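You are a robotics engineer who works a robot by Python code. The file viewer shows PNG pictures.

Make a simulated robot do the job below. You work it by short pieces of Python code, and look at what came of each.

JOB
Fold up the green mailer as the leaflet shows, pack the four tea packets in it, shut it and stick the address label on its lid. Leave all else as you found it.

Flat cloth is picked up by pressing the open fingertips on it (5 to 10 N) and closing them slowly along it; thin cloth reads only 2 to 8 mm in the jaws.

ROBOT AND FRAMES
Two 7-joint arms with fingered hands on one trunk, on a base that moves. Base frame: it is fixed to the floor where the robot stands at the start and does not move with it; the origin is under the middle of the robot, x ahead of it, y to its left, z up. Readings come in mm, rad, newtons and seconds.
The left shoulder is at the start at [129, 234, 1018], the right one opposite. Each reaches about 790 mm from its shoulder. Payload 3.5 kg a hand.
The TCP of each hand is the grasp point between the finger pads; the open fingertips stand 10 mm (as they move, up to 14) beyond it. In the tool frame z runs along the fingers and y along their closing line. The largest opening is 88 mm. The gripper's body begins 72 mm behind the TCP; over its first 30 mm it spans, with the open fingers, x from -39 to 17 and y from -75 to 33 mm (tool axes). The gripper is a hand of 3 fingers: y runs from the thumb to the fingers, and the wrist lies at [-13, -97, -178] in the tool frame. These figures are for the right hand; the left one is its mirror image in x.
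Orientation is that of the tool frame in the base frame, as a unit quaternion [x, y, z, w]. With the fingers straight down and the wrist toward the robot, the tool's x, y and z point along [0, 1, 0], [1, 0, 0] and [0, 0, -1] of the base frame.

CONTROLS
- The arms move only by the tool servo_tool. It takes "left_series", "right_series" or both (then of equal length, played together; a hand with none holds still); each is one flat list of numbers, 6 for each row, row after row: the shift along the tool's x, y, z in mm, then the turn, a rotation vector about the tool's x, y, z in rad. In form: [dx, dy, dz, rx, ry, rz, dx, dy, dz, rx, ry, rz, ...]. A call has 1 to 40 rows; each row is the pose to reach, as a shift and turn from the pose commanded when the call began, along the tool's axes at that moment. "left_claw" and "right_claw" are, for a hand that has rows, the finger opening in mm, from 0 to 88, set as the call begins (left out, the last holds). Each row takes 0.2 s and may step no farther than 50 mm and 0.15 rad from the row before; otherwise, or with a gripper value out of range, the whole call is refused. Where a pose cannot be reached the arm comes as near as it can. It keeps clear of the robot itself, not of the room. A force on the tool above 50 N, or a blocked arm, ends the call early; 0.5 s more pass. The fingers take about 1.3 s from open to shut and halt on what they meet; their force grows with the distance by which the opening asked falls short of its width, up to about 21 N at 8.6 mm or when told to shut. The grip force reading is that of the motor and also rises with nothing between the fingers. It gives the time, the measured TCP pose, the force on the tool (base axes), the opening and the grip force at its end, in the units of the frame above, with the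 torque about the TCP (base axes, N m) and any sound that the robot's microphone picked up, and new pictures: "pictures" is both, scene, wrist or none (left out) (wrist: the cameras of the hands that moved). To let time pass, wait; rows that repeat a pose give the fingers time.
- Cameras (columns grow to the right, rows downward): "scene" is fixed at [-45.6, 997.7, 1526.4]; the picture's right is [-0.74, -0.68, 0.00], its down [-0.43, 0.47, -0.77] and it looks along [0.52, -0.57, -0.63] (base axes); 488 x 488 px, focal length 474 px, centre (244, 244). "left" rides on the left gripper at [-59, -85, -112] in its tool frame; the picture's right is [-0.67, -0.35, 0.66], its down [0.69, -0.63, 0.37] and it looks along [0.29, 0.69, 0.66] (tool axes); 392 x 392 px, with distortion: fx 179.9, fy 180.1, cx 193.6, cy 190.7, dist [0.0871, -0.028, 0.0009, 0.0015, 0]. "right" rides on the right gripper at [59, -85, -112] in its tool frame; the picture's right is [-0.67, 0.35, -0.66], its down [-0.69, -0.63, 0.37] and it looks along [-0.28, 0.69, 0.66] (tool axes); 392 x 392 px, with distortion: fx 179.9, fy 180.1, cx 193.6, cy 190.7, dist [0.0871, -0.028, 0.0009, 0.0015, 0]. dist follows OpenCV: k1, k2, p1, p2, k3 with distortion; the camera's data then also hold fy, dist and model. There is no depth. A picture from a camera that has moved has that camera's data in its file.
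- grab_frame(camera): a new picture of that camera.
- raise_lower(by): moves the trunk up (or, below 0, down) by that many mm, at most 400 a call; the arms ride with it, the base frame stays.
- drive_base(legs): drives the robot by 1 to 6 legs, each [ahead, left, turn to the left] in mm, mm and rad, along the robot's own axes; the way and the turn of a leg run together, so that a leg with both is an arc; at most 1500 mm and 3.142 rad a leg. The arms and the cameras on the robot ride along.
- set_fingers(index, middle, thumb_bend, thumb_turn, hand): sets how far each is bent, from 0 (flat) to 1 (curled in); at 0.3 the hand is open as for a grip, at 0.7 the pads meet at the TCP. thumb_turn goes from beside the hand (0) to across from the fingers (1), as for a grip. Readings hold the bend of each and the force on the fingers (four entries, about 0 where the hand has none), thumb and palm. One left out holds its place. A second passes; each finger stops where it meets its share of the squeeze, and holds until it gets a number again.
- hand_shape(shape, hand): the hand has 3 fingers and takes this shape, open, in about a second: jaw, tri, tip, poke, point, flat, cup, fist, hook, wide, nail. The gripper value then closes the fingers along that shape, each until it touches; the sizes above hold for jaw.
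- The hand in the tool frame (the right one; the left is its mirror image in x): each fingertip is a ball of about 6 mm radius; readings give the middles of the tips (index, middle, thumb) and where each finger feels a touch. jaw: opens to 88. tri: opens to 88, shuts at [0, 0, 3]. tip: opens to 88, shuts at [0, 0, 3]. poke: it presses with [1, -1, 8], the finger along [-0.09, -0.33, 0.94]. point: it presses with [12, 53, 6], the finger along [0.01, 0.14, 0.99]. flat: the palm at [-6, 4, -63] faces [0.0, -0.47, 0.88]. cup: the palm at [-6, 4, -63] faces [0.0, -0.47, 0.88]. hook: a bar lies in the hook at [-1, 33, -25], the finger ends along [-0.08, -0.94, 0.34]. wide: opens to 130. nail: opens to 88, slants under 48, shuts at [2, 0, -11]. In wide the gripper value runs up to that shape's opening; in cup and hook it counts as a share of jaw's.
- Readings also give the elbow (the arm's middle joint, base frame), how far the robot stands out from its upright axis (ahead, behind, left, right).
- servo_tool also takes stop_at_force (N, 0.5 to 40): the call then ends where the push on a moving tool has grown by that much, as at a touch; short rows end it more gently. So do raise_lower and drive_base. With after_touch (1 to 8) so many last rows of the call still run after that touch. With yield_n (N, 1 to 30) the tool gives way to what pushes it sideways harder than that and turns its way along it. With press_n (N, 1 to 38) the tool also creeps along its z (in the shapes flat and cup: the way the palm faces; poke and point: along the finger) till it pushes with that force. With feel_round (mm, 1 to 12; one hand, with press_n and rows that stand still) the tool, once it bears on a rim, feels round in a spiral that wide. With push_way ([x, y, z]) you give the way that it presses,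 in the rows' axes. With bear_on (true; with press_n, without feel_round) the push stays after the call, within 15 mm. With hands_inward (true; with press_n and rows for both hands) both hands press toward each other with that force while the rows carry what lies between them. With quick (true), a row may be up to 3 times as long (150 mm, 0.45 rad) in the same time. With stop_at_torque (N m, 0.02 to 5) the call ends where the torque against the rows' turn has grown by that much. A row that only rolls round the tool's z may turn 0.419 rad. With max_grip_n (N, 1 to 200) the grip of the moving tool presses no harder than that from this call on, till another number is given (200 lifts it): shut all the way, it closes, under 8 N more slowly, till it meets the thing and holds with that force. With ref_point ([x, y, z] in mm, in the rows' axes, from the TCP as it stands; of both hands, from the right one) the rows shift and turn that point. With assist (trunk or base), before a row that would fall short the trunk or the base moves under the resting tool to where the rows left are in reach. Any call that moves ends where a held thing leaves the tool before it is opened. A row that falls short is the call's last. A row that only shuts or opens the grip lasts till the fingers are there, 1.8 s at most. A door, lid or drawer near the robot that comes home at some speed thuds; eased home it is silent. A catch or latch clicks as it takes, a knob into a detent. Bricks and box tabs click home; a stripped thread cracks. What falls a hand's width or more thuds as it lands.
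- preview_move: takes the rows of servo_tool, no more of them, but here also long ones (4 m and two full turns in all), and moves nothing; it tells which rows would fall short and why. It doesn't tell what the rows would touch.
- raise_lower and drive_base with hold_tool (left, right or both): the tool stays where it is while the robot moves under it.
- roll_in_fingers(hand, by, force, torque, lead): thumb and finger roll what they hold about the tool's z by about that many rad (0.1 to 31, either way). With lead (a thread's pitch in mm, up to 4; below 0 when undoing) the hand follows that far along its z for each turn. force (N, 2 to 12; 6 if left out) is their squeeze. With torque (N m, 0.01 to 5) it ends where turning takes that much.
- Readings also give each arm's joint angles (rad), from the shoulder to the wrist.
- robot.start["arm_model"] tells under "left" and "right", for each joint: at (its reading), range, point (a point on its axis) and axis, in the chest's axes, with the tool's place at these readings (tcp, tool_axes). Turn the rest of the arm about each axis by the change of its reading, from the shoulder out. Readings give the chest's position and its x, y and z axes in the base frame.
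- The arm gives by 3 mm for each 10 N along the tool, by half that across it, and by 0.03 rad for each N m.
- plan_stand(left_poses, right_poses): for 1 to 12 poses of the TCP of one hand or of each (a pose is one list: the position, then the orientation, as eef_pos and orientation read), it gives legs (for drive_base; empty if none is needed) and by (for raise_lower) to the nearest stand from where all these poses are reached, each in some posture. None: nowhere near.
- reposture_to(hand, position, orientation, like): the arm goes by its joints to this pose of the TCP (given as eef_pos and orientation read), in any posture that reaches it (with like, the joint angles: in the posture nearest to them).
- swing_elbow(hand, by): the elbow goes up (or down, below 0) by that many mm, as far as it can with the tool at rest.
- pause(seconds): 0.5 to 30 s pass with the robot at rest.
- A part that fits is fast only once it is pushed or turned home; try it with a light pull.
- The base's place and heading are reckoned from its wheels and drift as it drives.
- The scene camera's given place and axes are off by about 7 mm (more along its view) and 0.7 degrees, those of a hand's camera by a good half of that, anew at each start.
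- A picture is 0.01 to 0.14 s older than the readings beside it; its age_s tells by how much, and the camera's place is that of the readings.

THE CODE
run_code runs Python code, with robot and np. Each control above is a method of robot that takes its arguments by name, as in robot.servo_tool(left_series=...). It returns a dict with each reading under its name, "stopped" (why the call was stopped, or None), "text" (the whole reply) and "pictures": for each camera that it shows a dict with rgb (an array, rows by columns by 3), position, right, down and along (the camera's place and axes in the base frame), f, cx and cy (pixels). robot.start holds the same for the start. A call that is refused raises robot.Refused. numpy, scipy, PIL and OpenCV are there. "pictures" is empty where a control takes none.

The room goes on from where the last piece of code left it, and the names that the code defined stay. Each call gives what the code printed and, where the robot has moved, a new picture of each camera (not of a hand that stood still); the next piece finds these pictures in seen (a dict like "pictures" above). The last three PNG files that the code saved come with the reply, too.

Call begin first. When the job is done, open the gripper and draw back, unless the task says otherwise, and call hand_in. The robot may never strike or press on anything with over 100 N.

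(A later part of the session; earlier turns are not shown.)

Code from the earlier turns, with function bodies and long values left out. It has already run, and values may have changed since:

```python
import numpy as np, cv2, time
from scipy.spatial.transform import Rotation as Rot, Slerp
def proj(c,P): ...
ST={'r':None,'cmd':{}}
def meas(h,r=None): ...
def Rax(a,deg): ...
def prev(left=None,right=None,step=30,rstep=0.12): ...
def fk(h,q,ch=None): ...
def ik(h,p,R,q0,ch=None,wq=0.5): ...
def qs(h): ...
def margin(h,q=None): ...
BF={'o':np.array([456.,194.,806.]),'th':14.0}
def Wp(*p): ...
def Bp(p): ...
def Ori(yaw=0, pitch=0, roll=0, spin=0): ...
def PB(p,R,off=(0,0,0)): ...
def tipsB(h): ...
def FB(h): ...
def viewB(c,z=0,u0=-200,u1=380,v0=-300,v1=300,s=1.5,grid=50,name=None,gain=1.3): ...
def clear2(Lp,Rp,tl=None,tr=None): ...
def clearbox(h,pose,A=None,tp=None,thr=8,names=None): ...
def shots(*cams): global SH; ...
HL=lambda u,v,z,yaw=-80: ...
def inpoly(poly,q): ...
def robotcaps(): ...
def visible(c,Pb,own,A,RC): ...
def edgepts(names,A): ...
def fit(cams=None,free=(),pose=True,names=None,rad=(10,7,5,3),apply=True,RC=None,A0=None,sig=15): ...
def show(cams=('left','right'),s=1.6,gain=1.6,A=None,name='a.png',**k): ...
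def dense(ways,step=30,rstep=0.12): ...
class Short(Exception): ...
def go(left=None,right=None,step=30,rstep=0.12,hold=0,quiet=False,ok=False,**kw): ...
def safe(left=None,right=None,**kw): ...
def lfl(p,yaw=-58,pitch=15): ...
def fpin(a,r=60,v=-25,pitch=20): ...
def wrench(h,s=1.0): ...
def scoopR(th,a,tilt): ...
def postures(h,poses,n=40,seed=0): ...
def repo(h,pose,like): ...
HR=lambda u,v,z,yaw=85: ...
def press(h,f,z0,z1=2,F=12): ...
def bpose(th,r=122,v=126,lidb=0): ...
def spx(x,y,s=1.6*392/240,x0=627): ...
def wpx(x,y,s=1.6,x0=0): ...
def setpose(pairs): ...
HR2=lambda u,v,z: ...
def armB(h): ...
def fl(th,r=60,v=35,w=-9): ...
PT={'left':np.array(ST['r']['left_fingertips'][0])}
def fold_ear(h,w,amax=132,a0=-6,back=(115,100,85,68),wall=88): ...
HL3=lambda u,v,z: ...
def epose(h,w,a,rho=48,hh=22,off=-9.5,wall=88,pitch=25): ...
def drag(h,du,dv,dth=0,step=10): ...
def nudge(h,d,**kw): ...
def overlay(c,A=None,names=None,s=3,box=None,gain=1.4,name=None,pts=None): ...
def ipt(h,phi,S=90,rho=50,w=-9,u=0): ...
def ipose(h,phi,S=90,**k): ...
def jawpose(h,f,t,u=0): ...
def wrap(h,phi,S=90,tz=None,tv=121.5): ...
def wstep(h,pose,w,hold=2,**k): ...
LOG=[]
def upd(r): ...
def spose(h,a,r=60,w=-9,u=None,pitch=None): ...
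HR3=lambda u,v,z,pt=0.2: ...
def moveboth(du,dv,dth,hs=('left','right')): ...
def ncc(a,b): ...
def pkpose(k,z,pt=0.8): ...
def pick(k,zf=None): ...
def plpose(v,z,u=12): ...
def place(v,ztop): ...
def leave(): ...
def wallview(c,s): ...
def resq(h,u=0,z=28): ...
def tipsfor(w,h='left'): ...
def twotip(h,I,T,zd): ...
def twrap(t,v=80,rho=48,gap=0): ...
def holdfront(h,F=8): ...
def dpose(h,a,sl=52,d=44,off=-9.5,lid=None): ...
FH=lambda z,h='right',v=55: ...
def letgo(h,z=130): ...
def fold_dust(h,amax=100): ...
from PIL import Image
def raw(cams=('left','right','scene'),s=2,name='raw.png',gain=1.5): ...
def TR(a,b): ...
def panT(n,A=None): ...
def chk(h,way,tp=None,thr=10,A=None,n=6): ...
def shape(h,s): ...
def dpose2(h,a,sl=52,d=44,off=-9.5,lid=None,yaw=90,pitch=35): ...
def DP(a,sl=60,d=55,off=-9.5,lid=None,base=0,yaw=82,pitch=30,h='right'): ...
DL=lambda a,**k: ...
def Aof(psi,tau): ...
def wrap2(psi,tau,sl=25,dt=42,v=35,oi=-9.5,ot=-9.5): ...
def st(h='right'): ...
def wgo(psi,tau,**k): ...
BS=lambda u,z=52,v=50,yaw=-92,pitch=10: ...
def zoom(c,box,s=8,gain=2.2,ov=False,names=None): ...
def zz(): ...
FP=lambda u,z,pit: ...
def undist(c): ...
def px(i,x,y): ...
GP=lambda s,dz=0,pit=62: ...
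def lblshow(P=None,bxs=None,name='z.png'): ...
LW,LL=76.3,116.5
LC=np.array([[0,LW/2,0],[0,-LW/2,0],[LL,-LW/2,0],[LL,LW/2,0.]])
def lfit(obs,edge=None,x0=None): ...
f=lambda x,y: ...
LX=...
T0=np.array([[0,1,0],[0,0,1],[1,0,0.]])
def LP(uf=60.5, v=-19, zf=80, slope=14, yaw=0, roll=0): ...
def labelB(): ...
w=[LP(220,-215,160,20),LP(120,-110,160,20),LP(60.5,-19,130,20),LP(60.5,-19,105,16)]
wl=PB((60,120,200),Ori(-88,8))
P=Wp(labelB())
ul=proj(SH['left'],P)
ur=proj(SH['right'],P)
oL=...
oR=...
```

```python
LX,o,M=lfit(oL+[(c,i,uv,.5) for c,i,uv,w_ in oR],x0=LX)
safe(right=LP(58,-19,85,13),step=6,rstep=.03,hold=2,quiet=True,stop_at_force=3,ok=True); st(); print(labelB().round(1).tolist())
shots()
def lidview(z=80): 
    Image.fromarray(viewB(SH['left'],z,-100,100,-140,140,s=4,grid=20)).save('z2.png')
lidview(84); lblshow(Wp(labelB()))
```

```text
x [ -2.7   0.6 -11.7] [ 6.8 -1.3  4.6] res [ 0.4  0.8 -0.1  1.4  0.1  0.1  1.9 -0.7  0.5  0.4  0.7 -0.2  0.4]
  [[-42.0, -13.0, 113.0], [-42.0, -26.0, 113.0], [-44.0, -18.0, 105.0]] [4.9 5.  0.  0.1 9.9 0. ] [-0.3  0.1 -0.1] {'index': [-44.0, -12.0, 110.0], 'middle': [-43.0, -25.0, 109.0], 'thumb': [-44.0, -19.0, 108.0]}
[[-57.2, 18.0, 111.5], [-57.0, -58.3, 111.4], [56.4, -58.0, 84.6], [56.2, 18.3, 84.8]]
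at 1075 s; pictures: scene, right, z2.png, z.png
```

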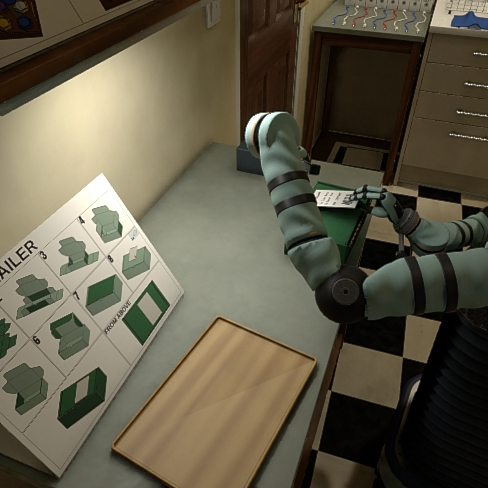

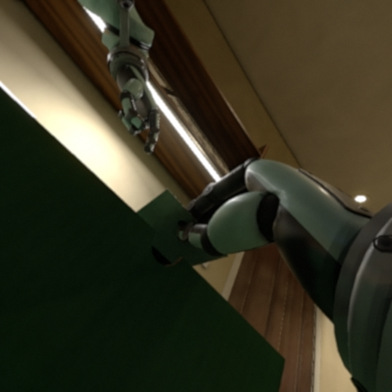

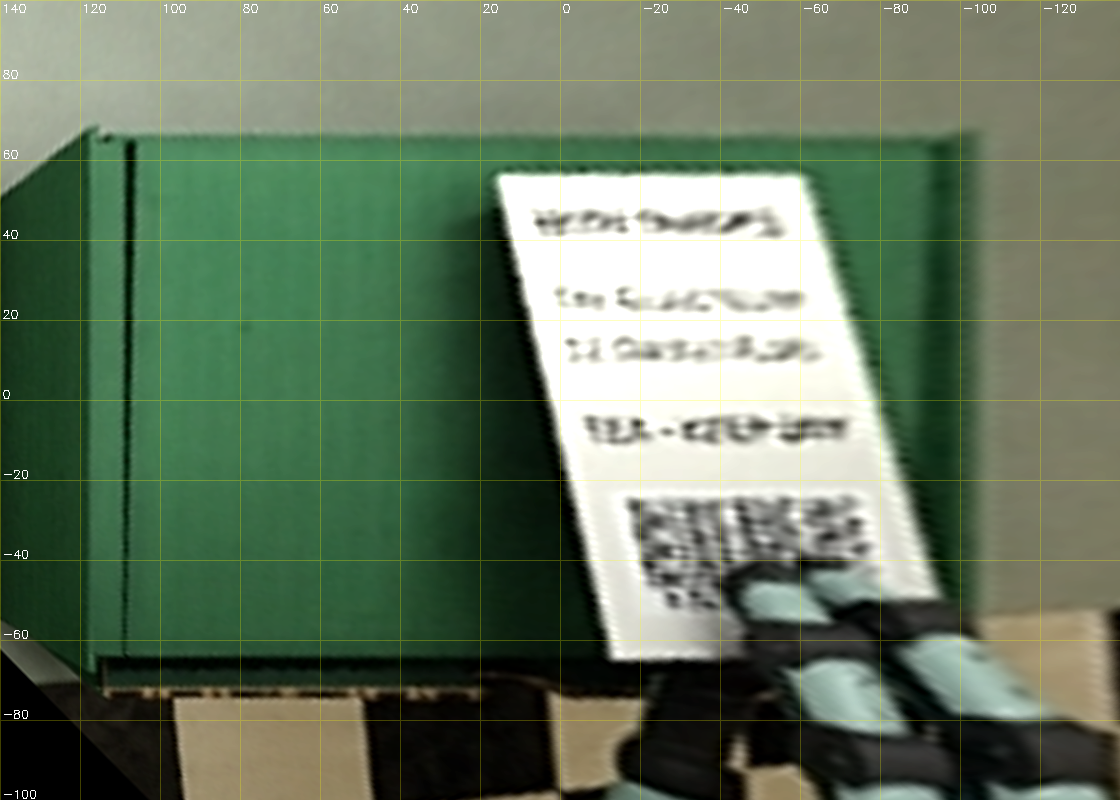

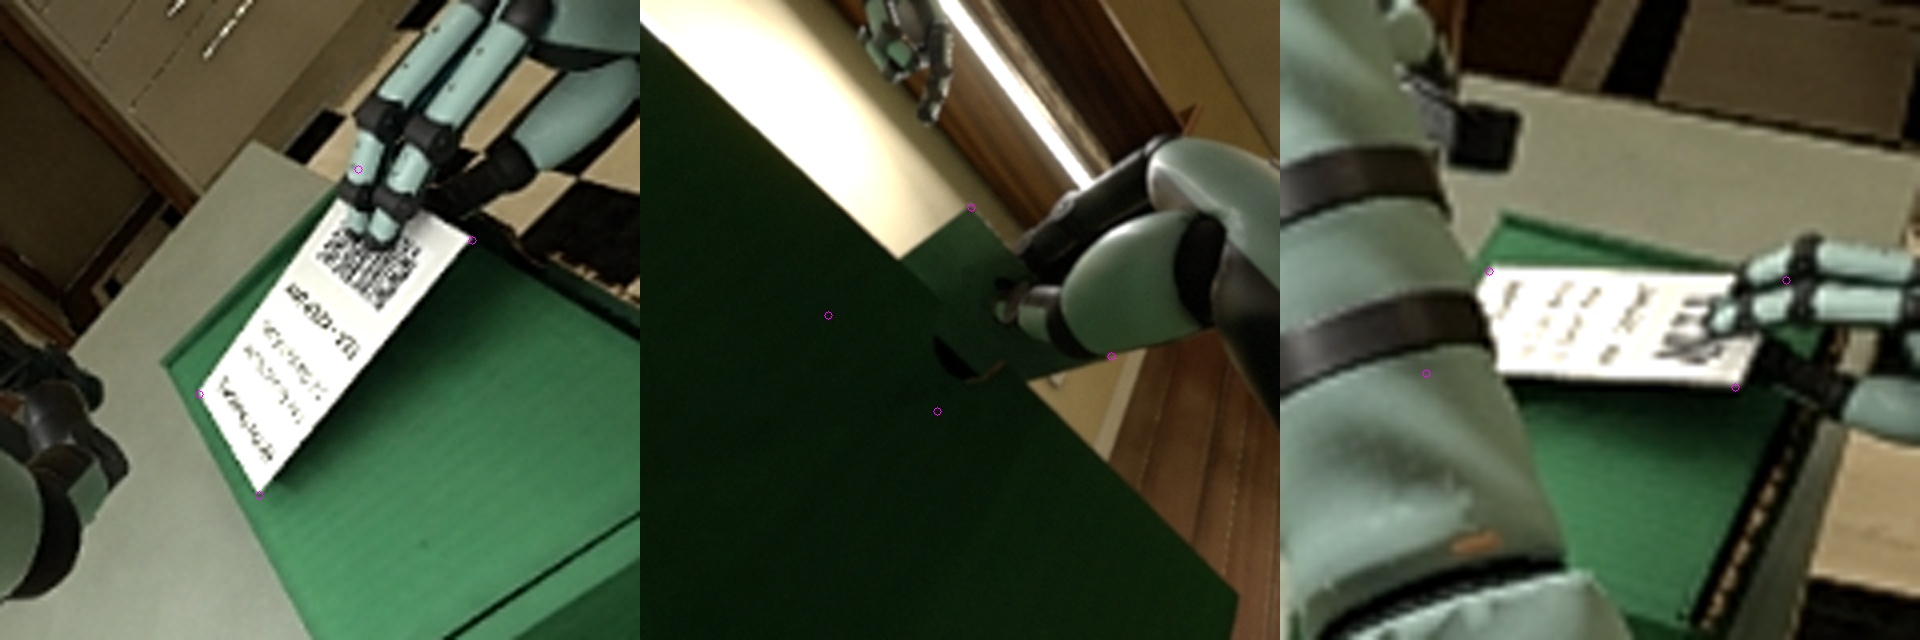

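```python
safe(right=LP(60.5,-16,83,13),step=4,hold=1,quiet=True,ok=True)
safe(right=LP(60.5,-16,79,12),step=3,hold=1,quiet=True,ok=True); st()
nudge('right',[-0.5,0,-3],quiet=True,hold=1,ok=True); st(); print(labelB().round(1).tolist())
shots(); lidview(79); lblshow(Wp(labelB()))
LFp=lambda u,v,z,pit=6: PB((u,v,z),Ori(-88,pit),PT['left'])
wl=[LFp(48,-10,135),LFp(48,-19,100)]; chk('left',wl,thr=15); print(clear2(wl[-1],ST['cmd']['right']),prev(left=wl))
```

```text
[[-41.0, -8.0, 105.0], [-39.0, -22.0, 104.0], [-41.0, -14.0, 96.0]] [4.4 4.4 0.  0.  8.9 0.1] [0.2 0.2 0.5] {'index': [-40.0, -8.0, 102.0], 'middle': [-41.0, -22.0, 100.0], 'thumb': [-41.0, -15.0, 100.0]}
  [[-42.0, -9.0, 102.0], [-40.0, -23.0, 102.0], [-42.0, -15.0, 94.0]] [ 4.6  4.5  0.   0.  10.   0.1] [-0.8 -0.1  0.3] {'index': [-42.0, -10.0, 98.0], 'middle': [-42.0, -23.0, 98.0], 'thumb': [-43.0, -16.0, 98.0]}
[[-55.9, 20.5, 100.0], [-55.9, -55.8, 100.0], [57.9, -55.8, 75.2], [57.9, 20.5, 75.1]]
left box {('index', 'lid'): 13} jm 0.62 ik 0.0 n 8
([(72, 'index', 'middle'), (72, 'thumb', 'index')], 'low', [(107, 'fore'), (-64, 'fore')], 'ik', np.float64(0.0), np.float64(0.0), 'jm', 0.92, 0.52) every row is in reach
left fingertips at the last pose, as now bent (base frame): [[480.0, 183.0, 897.0], [476.0, 249.0, 939.0], [466.0, 209.0, 918.0]]
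at 1078 s; pictures: scene, right, z2.png, z.png
```

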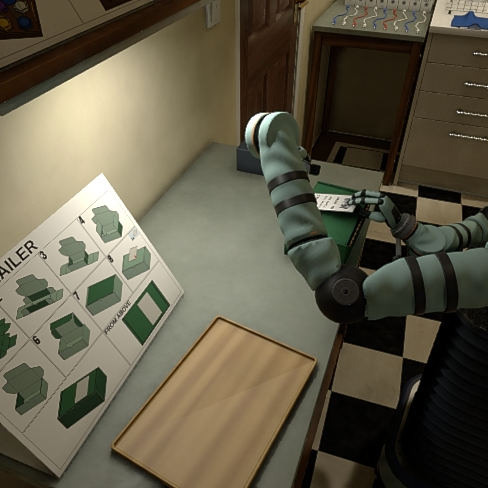

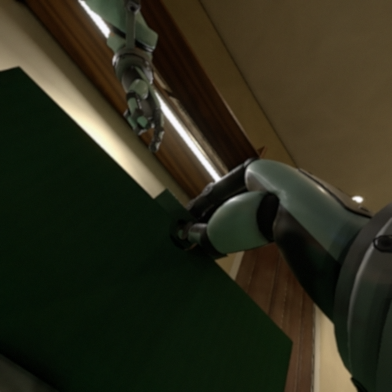

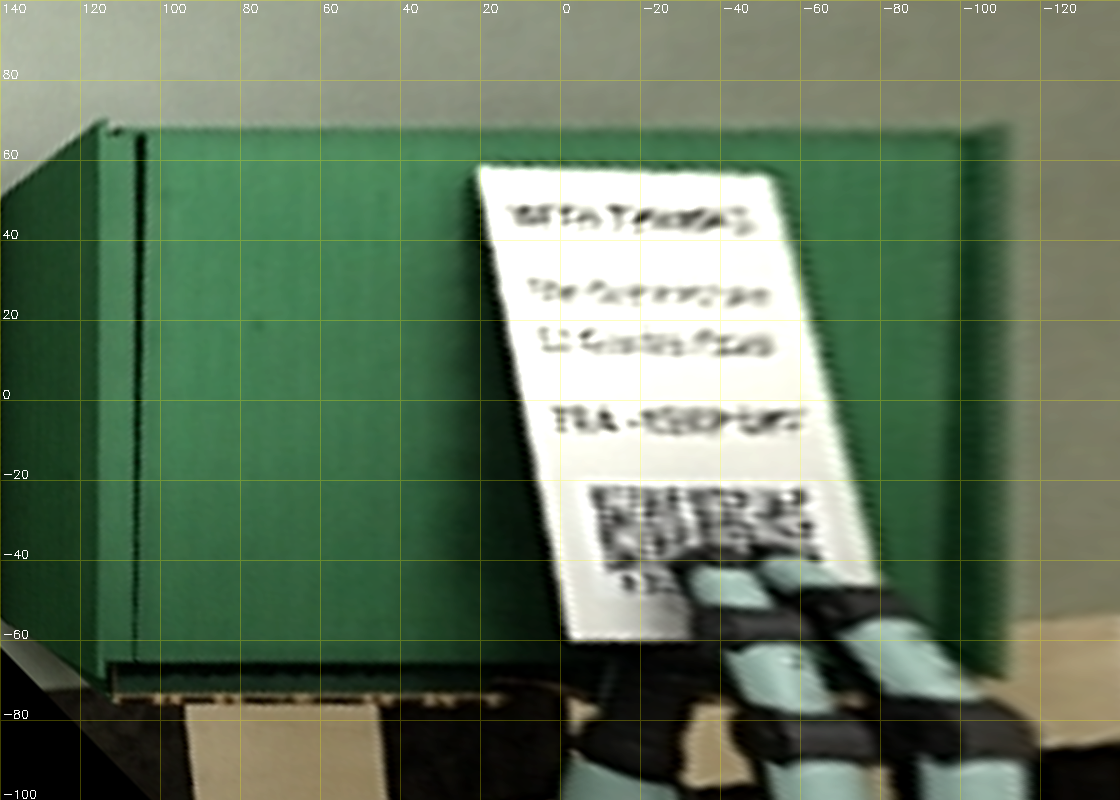

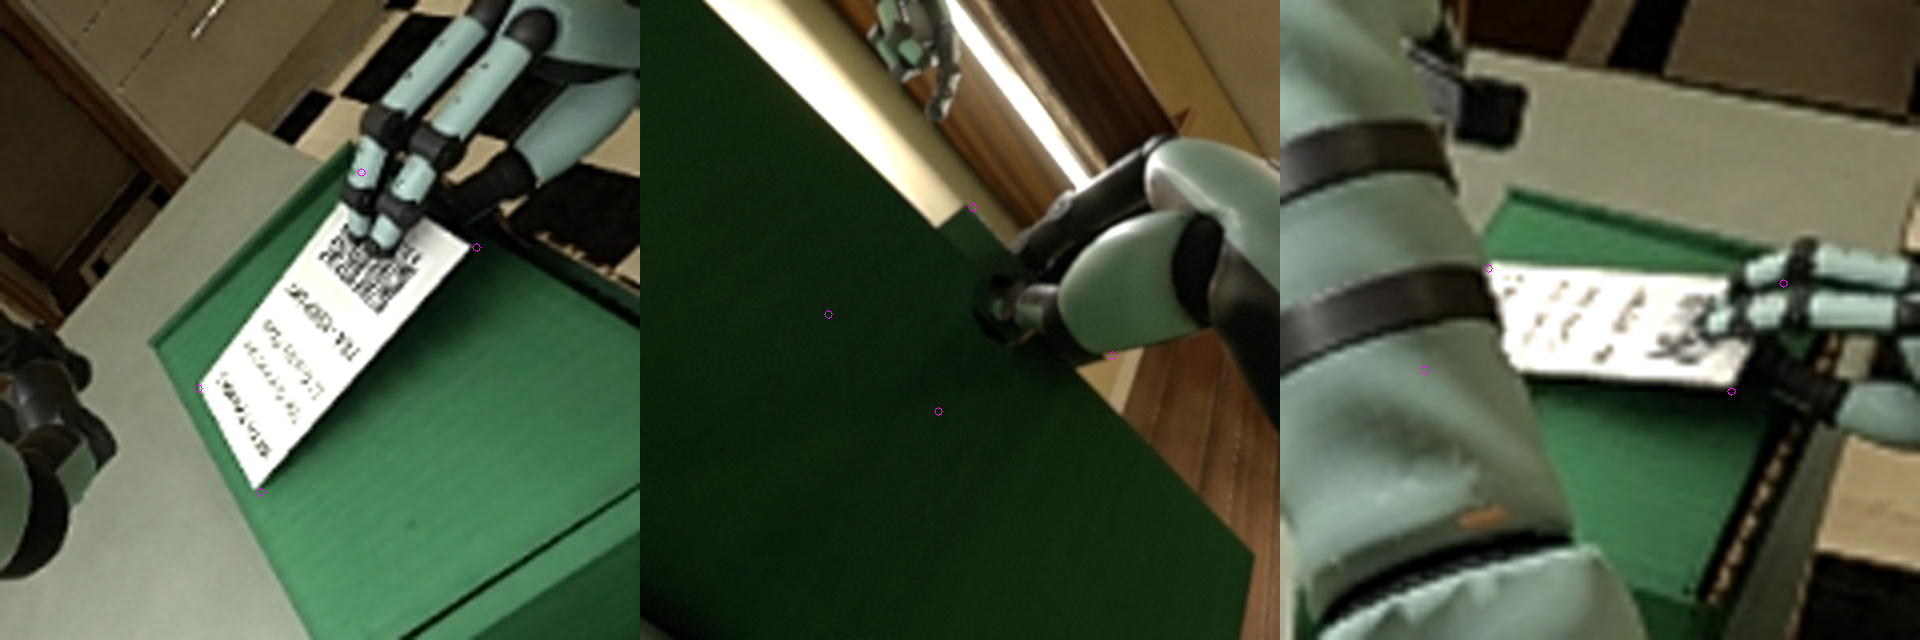

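```python
safe(left=wl,step=15,hold=1,quiet=True); st('left')
for k in range(12):
    nudge('left',[0,0,-2.5 if k<3 else -1.2],quiet=True,hold=1,ok=True)
    if ST['r']['left_finger forces'][0]>2.5: break
st('left'); st()
shots(); lidview(79); lblshow(Wp(labelB()))
```

```text
[[47.0, -19.0, 97.0], [64.0, 45.0, 140.0], [41.0, 9.0, 118.0]] [0.  0.1 0.1 0.1 0.1 0. ] [-0.3  0.2 -0.7] {}
  [[45.0, -19.0, 83.0], [64.0, 45.0, 123.0], [41.0, 9.0, 102.0]] [3.1 0.  0.  0.  0.  0.1] [ 0.1 -0.3  3.8] {'index': [44.0, -22.0, 78.0]}
  [[-41.0, -9.0, 101.0], [-41.0, -22.0, 101.0], [-43.0, -15.0, 93.0]] [ 5.6  5.2  0.   0.  14.1  0. ] [-0.   0.9  2.4] {'index': [-42.0, -10.0, 98.0], 'middle': [-42.0, -23.0, 99.0], 'thumb': [-42.0, -16.0, 98.0]}
at 1087 s; pictures: scene, left, z2.png, z.png
```

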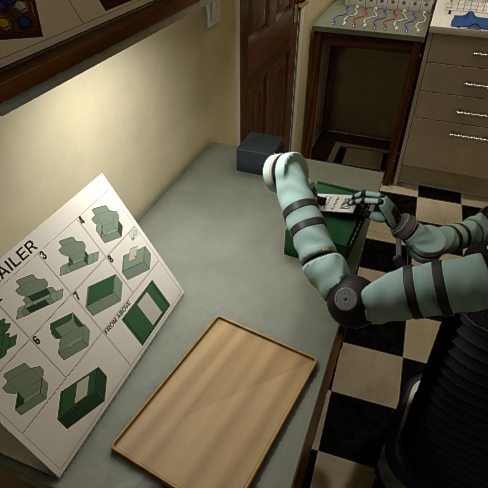

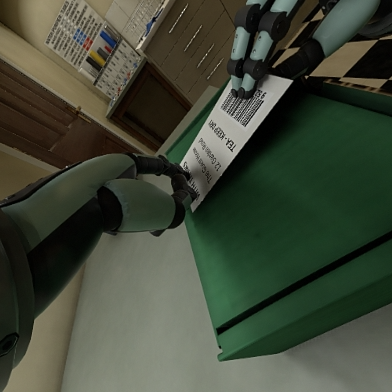

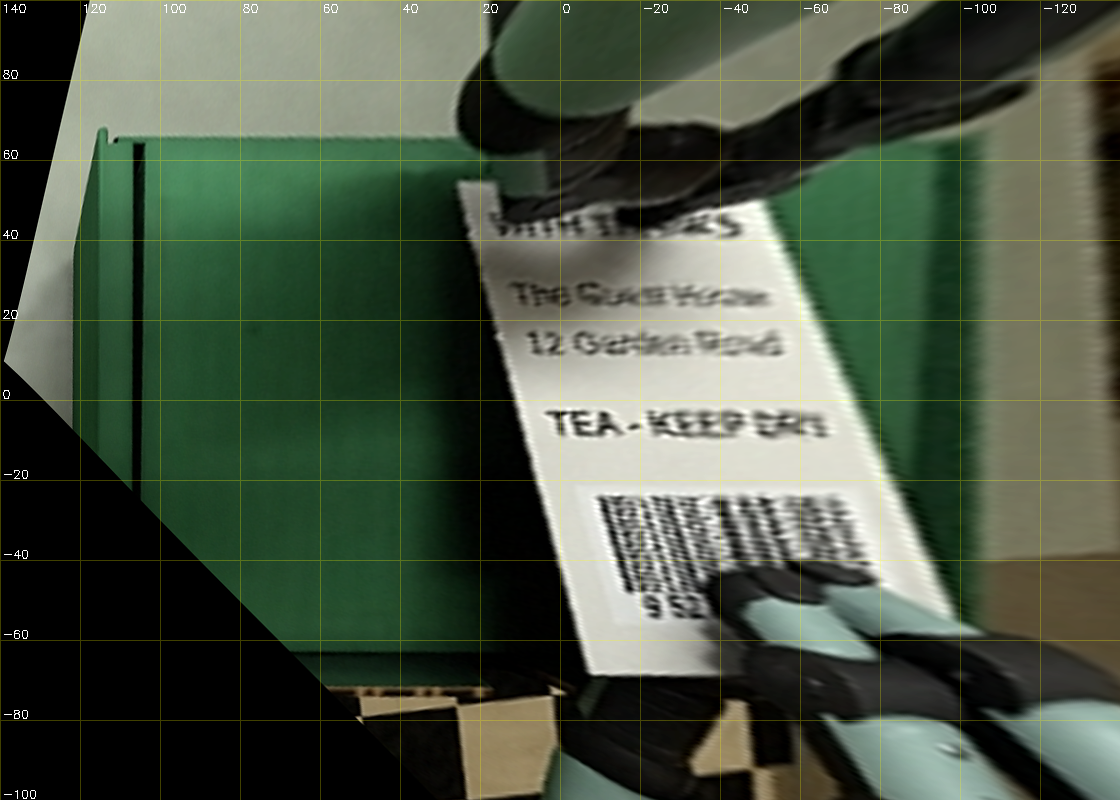

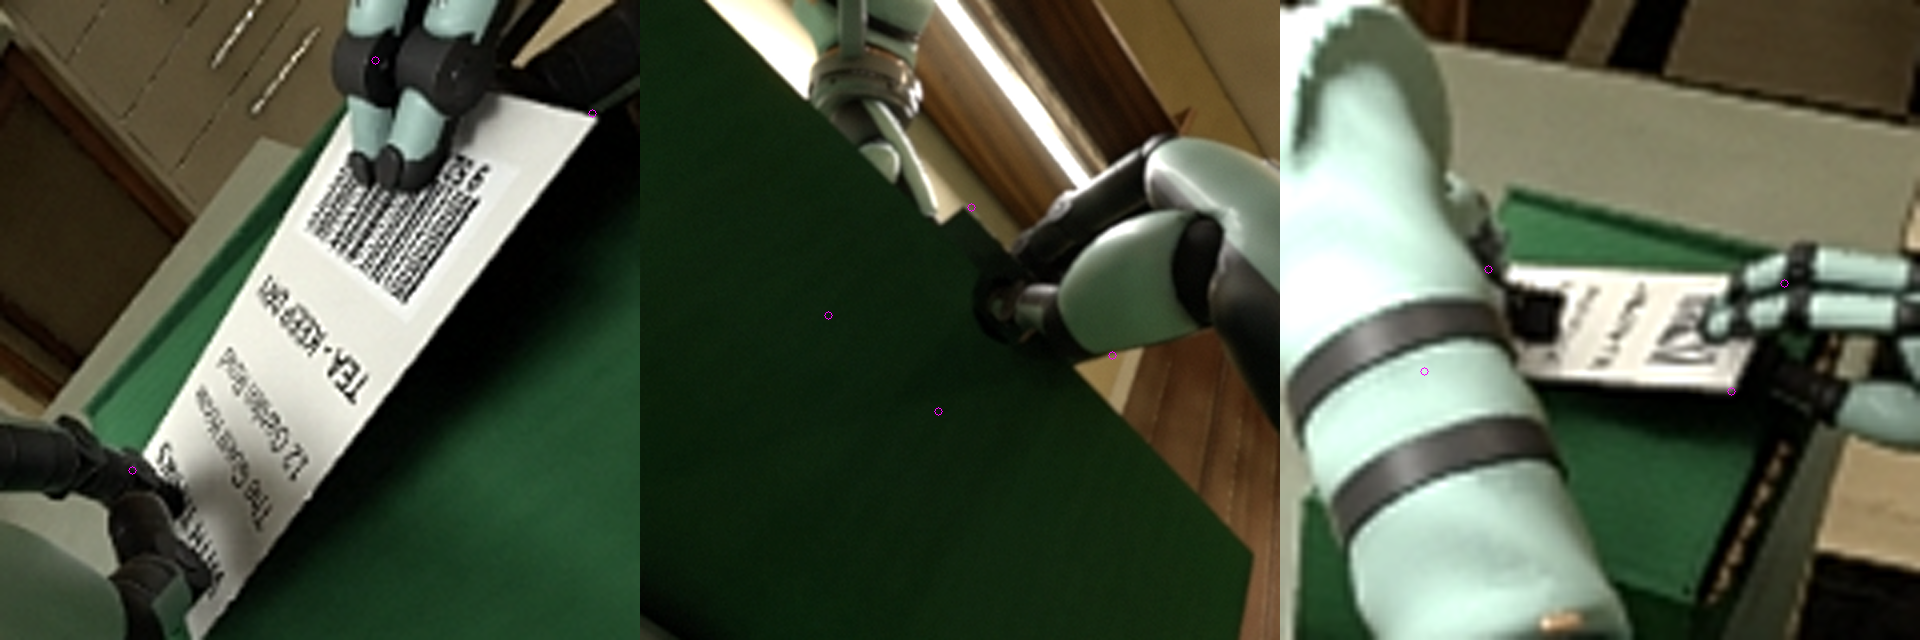

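```python
nudge('right',[0,0,2],quiet=True,hold=1,ok=True); st()
p,R=ST['cmd']['left']; DOWN=lambda h:[float(x) for x in ST['cmd'][h][1].T@np.array([0,0,-1.])]
go(left=(p,R),press_n=4,bear_on=True,push_way=DOWN('left'),hold=5,quiet=True,ok=True); st('left')
print(ST['r']['right_bend'])
r=upd(robot.set_fingers(hand='right',index=0.55,middle=0.55)); print(r['stopped'],ST['r']['right_bend']); st(); st('left')
for d in ([-5,0,0.5],[-5,0,0],[-5,0,0],[-5,0,0],[-6,0,0]):
    nudge('right',d,quiet=True,hold=1,ok=True); st(); st('left')
shots(); lidview(77); raw(('left','scene'),2.2,gain=1.3)
```

```text
[[-40.0, -10.0, 104.0], [-40.0, -23.0, 103.0], [-42.0, -15.0, 94.0]] [ 4.9  4.4  0.   0.  10.   0. ] [ 0.6 -0.4 -1.2] {'index': [-42.0, -10.0, 100.0], 'middle': [-42.0, -23.0, 100.0], 'thumb': [-42.0, -16.0, 99.0]}
  [[47.0, -18.0, 83.0], [64.0, 45.0, 124.0], [42.0, 9.0, 103.0]] [4.2 0.1 0.  0.  0.1 0. ] [0.7 0.8 4.4] {'index': [44.0, -22.0, 79.0]}
[0.7, 0.71, 0.71, 1.0]
None [0.6, 0.6, 0.71, 1.0]
  [[-39.0, -8.0, 116.0], [-39.0, -23.0, 117.0], [-42.0, -16.0, 95.0]] [0.  0.1 0.1 0.  0.5 0. ] [-0.1 -0.1 -0.7] {'thumb': [-41.0, -16.0, 102.0]}
  [[47.0, -20.0, 82.0], [64.0, 45.0, 123.0], [41.0, 9.0, 102.0]] [4.4 0.1 0.1 0.  0.1 0. ] [ 0.6 -0.4  4.7] {'index': [43.0, -22.0, 78.0]}
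  [[-42.0, -6.0, 117.0], [-42.0, -21.0, 119.0], [-47.0, -16.0, 94.0]] [0.  0.  0.  0.1 0.5 0.1] [ 0.6 -0.2 -0.8] {'thumb': [-44.0, -15.0, 99.0]}
  [[47.0, -20.0, 82.0], [64.0, 45.0, 123.0], [41.0, 9.0, 102.0]] [4.4 0.  0.  0.1 0.1 0.1] [ 0.6 -0.1  4.3] {'index': [44.0, -23.0, 78.0]}
  [[-47.0, -7.0, 118.0], [-47.0, -21.0, 120.0], [-52.0, -17.0, 95.0]] [0.  0.  0.  0.  0.5 0.1] [ 0.1 -0.4 -0.8] {'thumb': [-49.0, -16.0, 101.0]}
  [[46.0, -18.0, 82.0], [64.0, 45.0, 123.0], [41.0, 9.0, 102.0]] [4.3 0.1 0.1 0.1 0.1 0. ] [ 0.3 -1.1  3.6] {'index': [43.0, -22.0, 78.0]}
  [[-52.0, -7.0, 119.0], [-52.0, -21.0, 121.0], [-58.0, -17.0, 96.0]] [0.1 0.1 0.  0.  0.4 0.1] [ 0.2  0.5 -1.1] {'thumb': [-55.0, -15.0, 102.0]}
  [[45.0, -19.0, 82.0], [64.0, 45.0, 123.0], [41.0, 9.0, 102.0]] [4.1 0.  0.  0.  0.  0. ] [ 1.5 -0.5  4. ] {'index': [44.0, -22.0, 78.0]}
  [[-59.0, -6.0, 118.0], [-59.0, -21.0, 120.0], [-64.0, -16.0, 95.0]] [0.1 0.  0.1 0.  0.3 0.1] [-0.3  0.1 -1.1] {'thumb': [-57.0, -15.0, 99.0]}
  [[45.0, -19.0, 82.0], [64.0, 45.0, 123.0], [41.0, 9.0, 102.0]] [3.6 0.  0.  0.  0.1 0. ] [ 0.6 -0.2  3.4] {'index': [43.0, -22.0, 78.0]}
  [[-64.0, -6.0, 120.0], [-63.0, -21.0, 121.0], [-68.0, -15.0, 95.0]] [0.  0.  0.  0.  0.  0.1] [0.1 0.3 0.6] {}
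  [[45.0, -19.0, 79.0], [63.0, 45.0, 122.0], [41.0, 9.0, 101.0]] [2.8 0.1 0.  0.  0.  0.1] [-0.   1.9  3. ] {'index': [45.0, -17.0, 75.0]}
at 1094 s; pictures: scene, right, left, z2.png, raw.png
```

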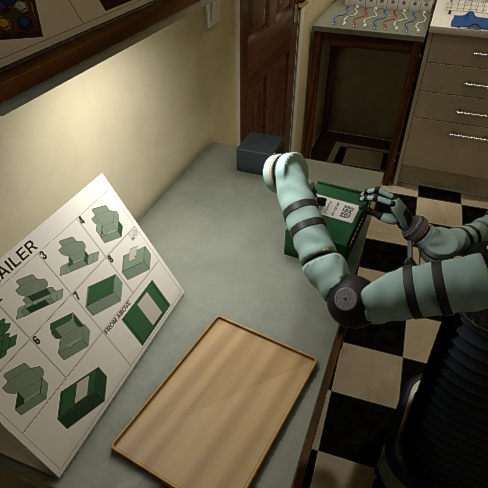

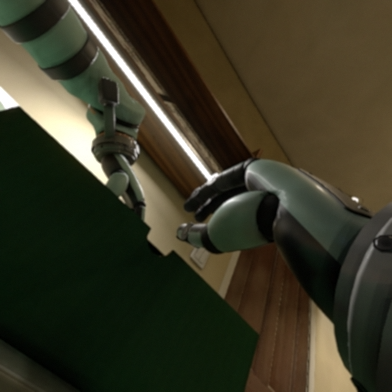

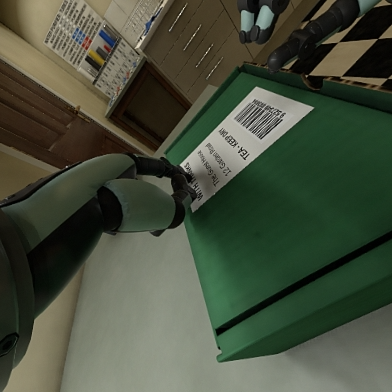

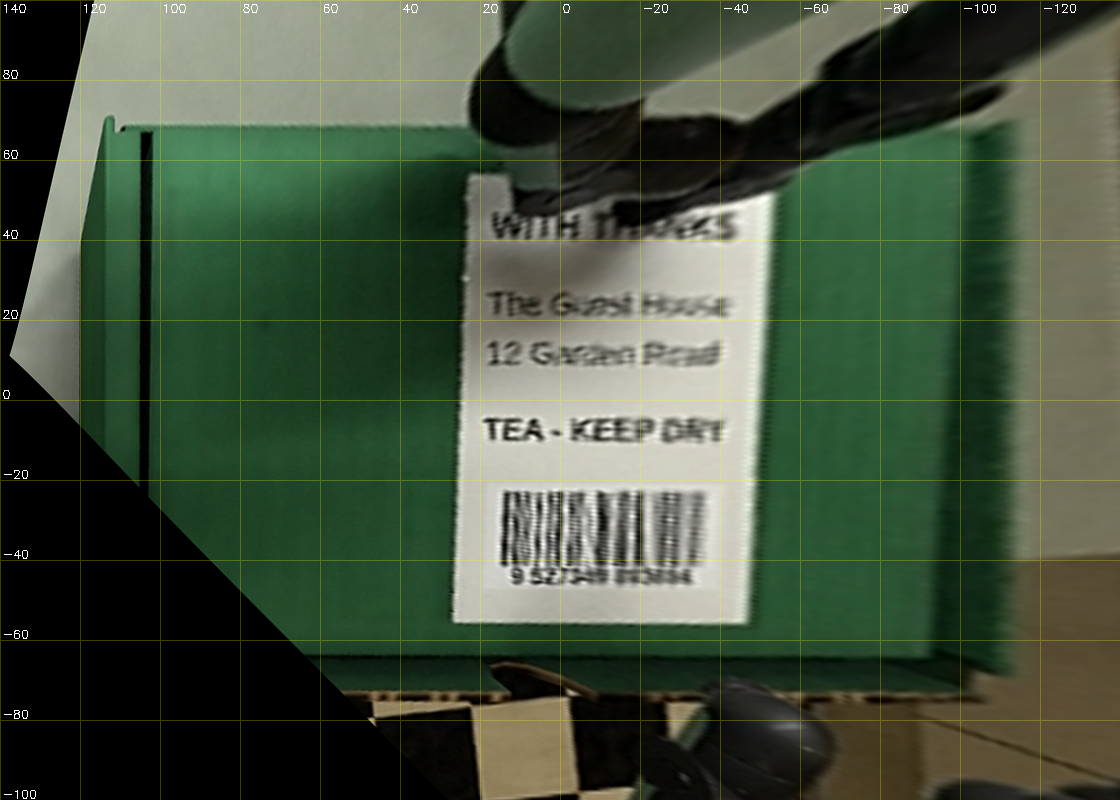

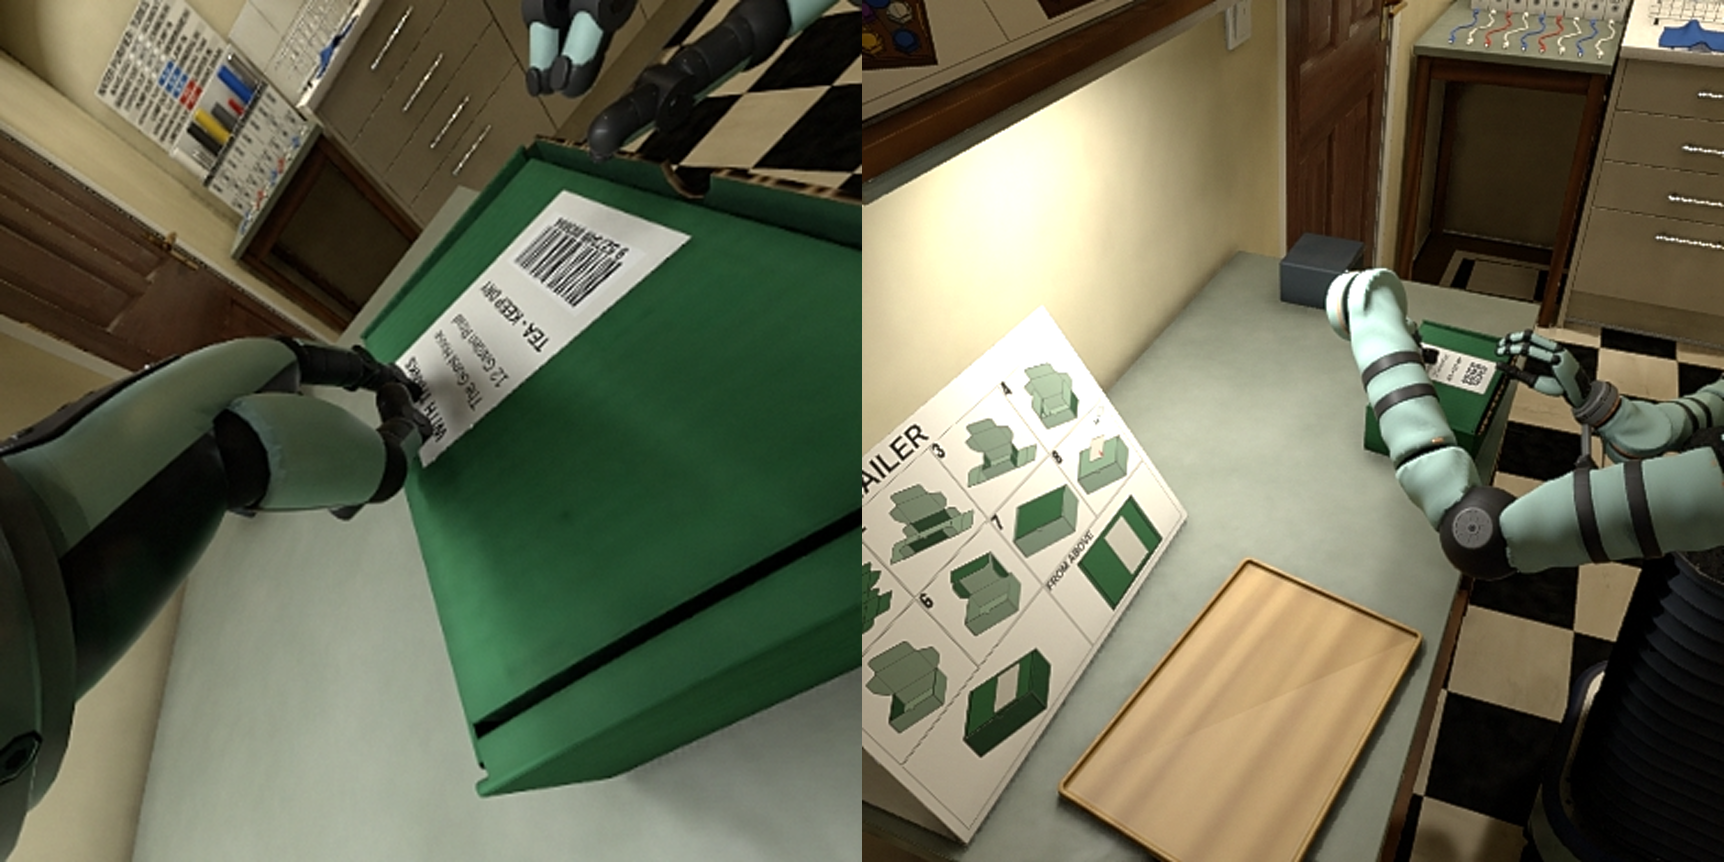

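```python
nudge('right',[-12,0,14],quiet=True)
wr=[PB((-85,-60,150),Ori(5,62)),PB((-60,-150,175),Ori(25,30)),PB((-20,-190,185),Ori(55,15))]
chk('right',wr,thr=12); safe(right=wr,right_claw=30,step=20,quiet=True,max_grip_n=200)
zl=lambda u: np.interp(u,[-64,70],[72.5,78])
def dab(u,v,F=8,first=False):
    if not first:
        safe(left=LFp(u,v,zl(u)+18),step=15,quiet=True); safe(left=LFp(u,v,zl(u)+7.5),step=6,quiet=True,hold=1,ok=True)
    go(left=ST['cmd']['left'],press_n=F,push_way=DOWN('left'),hold=9,quiet=True,ok=True)
    print((u,v),tipsB('left')[0].round(),ST['r']['left_finger forces'][0],FB('left').round(1))
    t=tipsB('left')[0]; safe(left=LFp(t[0],t[1],t[2]+14),step=6,quiet=True,ok=True)
dab(45,-19,first=True)
dab(0,-17)
shots(); lidview(75); raw(('left','right'),2.2,gain=1.3)
```

```text
right box {} jm 0.00 ik 37.7 n 18
right hand would fall short: row 4, 5, 6, 7, 8, 9, 10, 11, 12, 13, 14, 15 (row 4: joint 4 at its end (1 is at the shoulder); short by 6.0 mm and 0.035 rad; another posture of the arm reaches the last pose; with assist the robot looks for a place from which the rows are in reach)
right fingertips at the last pose, as now bent (base frame): [[469.0, 21.0, 986.0], [483.0, 17.0, 986.0], [467.0, -5.0, 981.0]]
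Traceback (most recent call last):
  File "code160", line 3, in <module>
    chk('right',wr,thr=12); safe(right=wr,right_claw=30,step=20,quiet=True,max_grip_n=200)
                            ~~~~^^^^^^^^^^^^^^^^^^^^^^^^^^^^^^^^^^^^^^^^^^^^^^^^^^^^^^^^^^
  File "code31", line 24, in safe
    if 'every row' not in t: print(t); raise Short('preview')
                                       ^^^^^^^^^^^^^^^^^^^^^^
Short: preview
at 1095 s; pictures: scene, right
```

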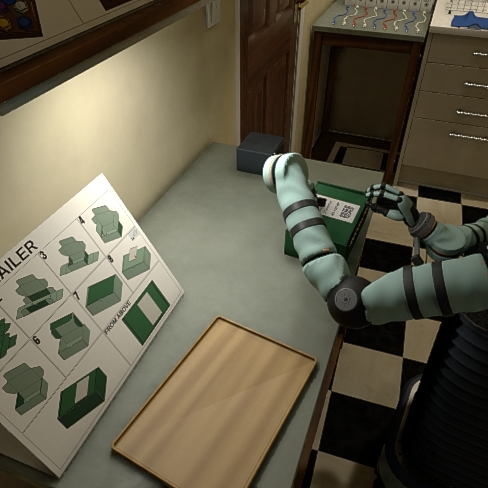

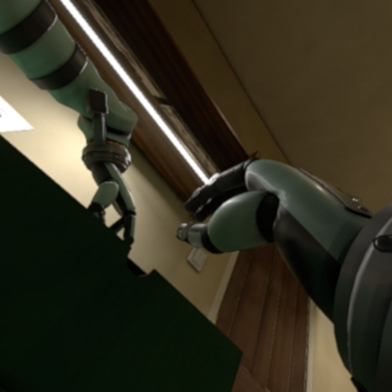

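```python
wr=[PB((-72,-60,135),Ori(25,70)),PB((-35,-140,155),Ori(50,48)),PB((0,-190,175),Ori(75,15))]
chk('right',wr,thr=12); safe(right=wr,right_claw=30,step=20,quiet=True,max_grip_n=200); print(armB('right'))
zl=lambda u: np.interp(u,[-64,70],[72.5,78])
def dab(u,v,F=8,first=False):
    if not first:
        safe(left=LFp(u,v,zl(u)+18),step=15,quiet=True); safe(left=LFp(u,v,zl(u)+7.5),step=6,quiet=True,hold=1,ok=True)
    go(left=ST['cmd']['left'],press_n=F,push_way=DOWN('left'),hold=9,quiet=True,ok=True)
    print((u,v),tipsB('left')[0].round(),ST['r']['left_finger forces'][0],FB('left').round(1))
    t=tipsB('left')[0]; safe(left=LFp(t[0],t[1],t[2]+14),step=6,quiet=True,ok=True)
dab(45,-19,first=True)
dab(0,-17)
shots(); lidview(75); raw(('left','right'),2.2,gain=1.3)
```

```text
right box {} jm 0.07 ik 0.0 n 19
(array([-283., -467.,  333.]), array([ -31., -330.,  322.]))
(45, -19) [ 46. -22.  80.] 8.4 [ 1.5 -0.1  8.4]
(0, -17) [  1. -16.  77.] 7.7 [1.5 0.  8. ]
at 1108 s; pictures: scene, right, left, z2.png, raw.png
```

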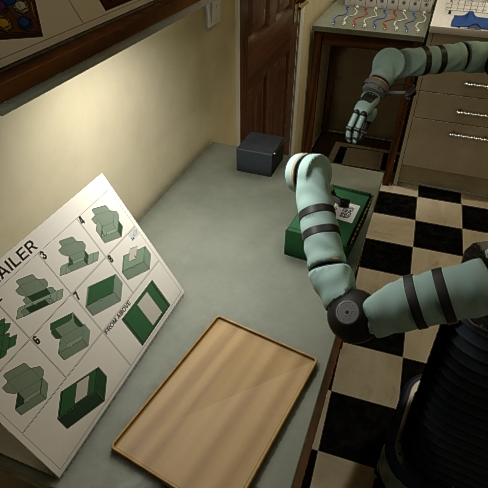

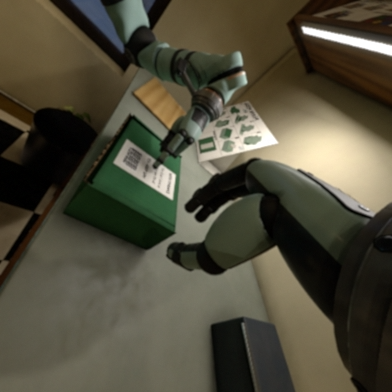

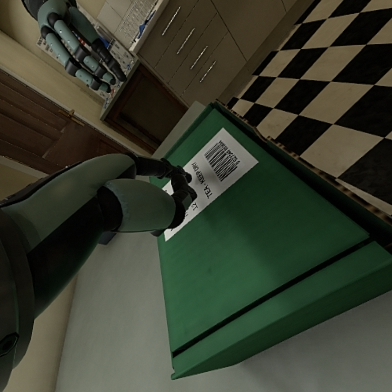

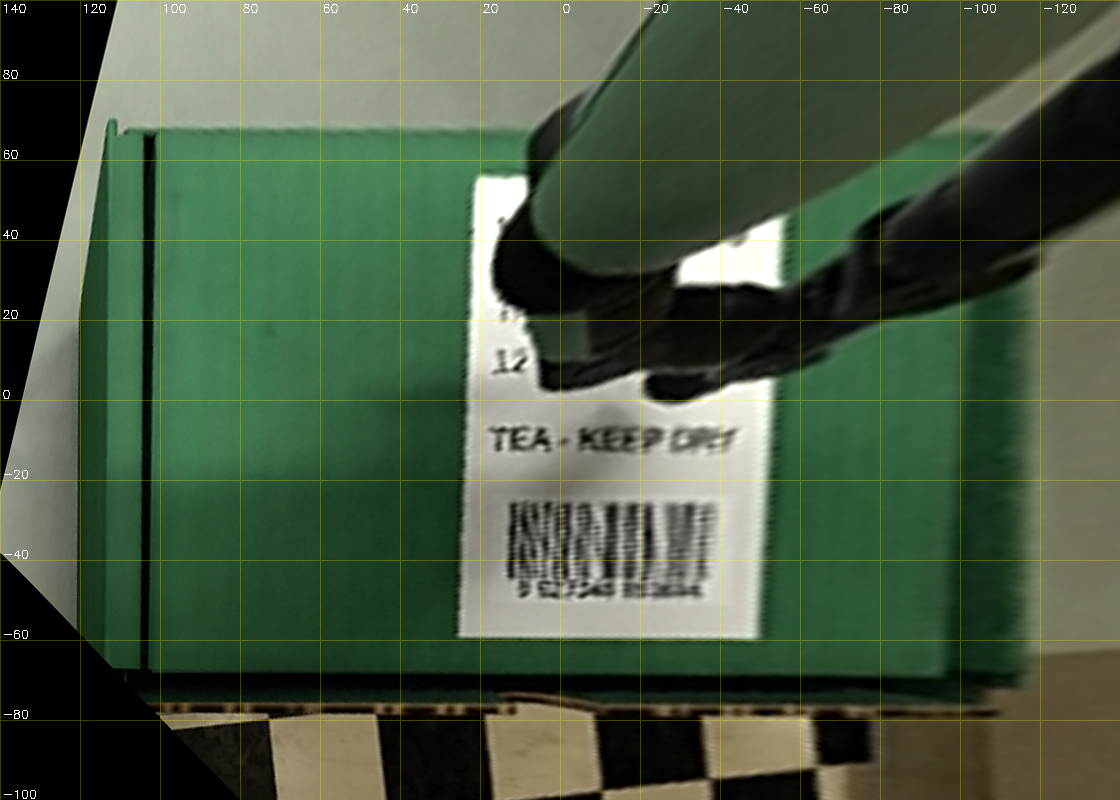

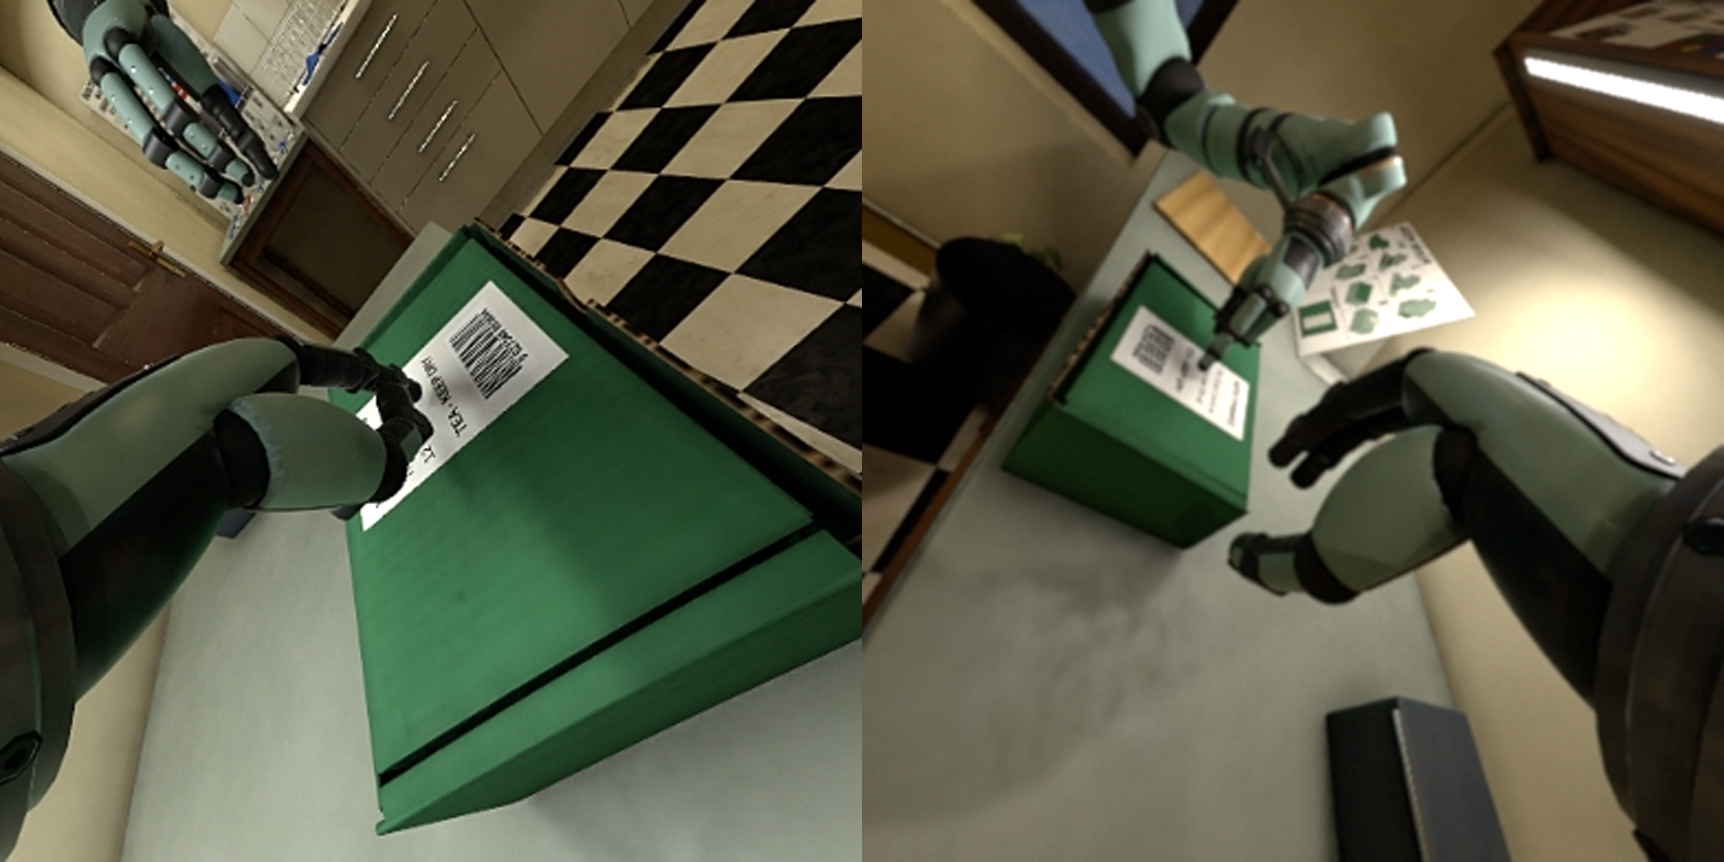

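```python
for u,v in ((-44,-15),(-46,12),(-15,10),(15,10),(46,9),(46,-44),(15,-43),(-15,-42),(-46,-41)): dab(u,v,8)
safe(left=LFp(50,60,200,8),step=20,hold=2,quiet=True)
shots(); lidview(75); raw(('left','right'),2.2,gain=1.3)
print([ [l for l in t.split('\n') if 'sound' in l or 'heard' in l] for t in LOG[-60:] if 'sound' in t or 'heard' in t])
```

```text
(-44, -15) [-45. -16.  76.] 8.9 [0.2 1.6 8.2]
(-46, 12) [-45.  12.  77.] 8.7 [-0.3  0.8  7.6]
(-15, 10) [-14.   9.  76.] 7.8 [-1.3  1.9  7.6]
(15, 10) [15. 10. 78.] 7.4 [-0.7  0.5  7.4]
(46, 9) [48.  7. 80.] 8.4 [-0.7  0.8  8. ]
(46, -44) [ 46. -41.  79.] 8.0 [1.2 1.  8. ]
(15, -43) [ 14. -44.  78.] 9.1 [-0.3  1.   8.8]
(-15, -42) [-14. -43.  78.] 9.6 [0.7 0.9 9.1]
(-46, -41) [-47. -42.  75.] 7.5 [-0.2  1.7  7.8]
[]
at 1157 s; pictures: scene, left, z2.png, raw.png
```

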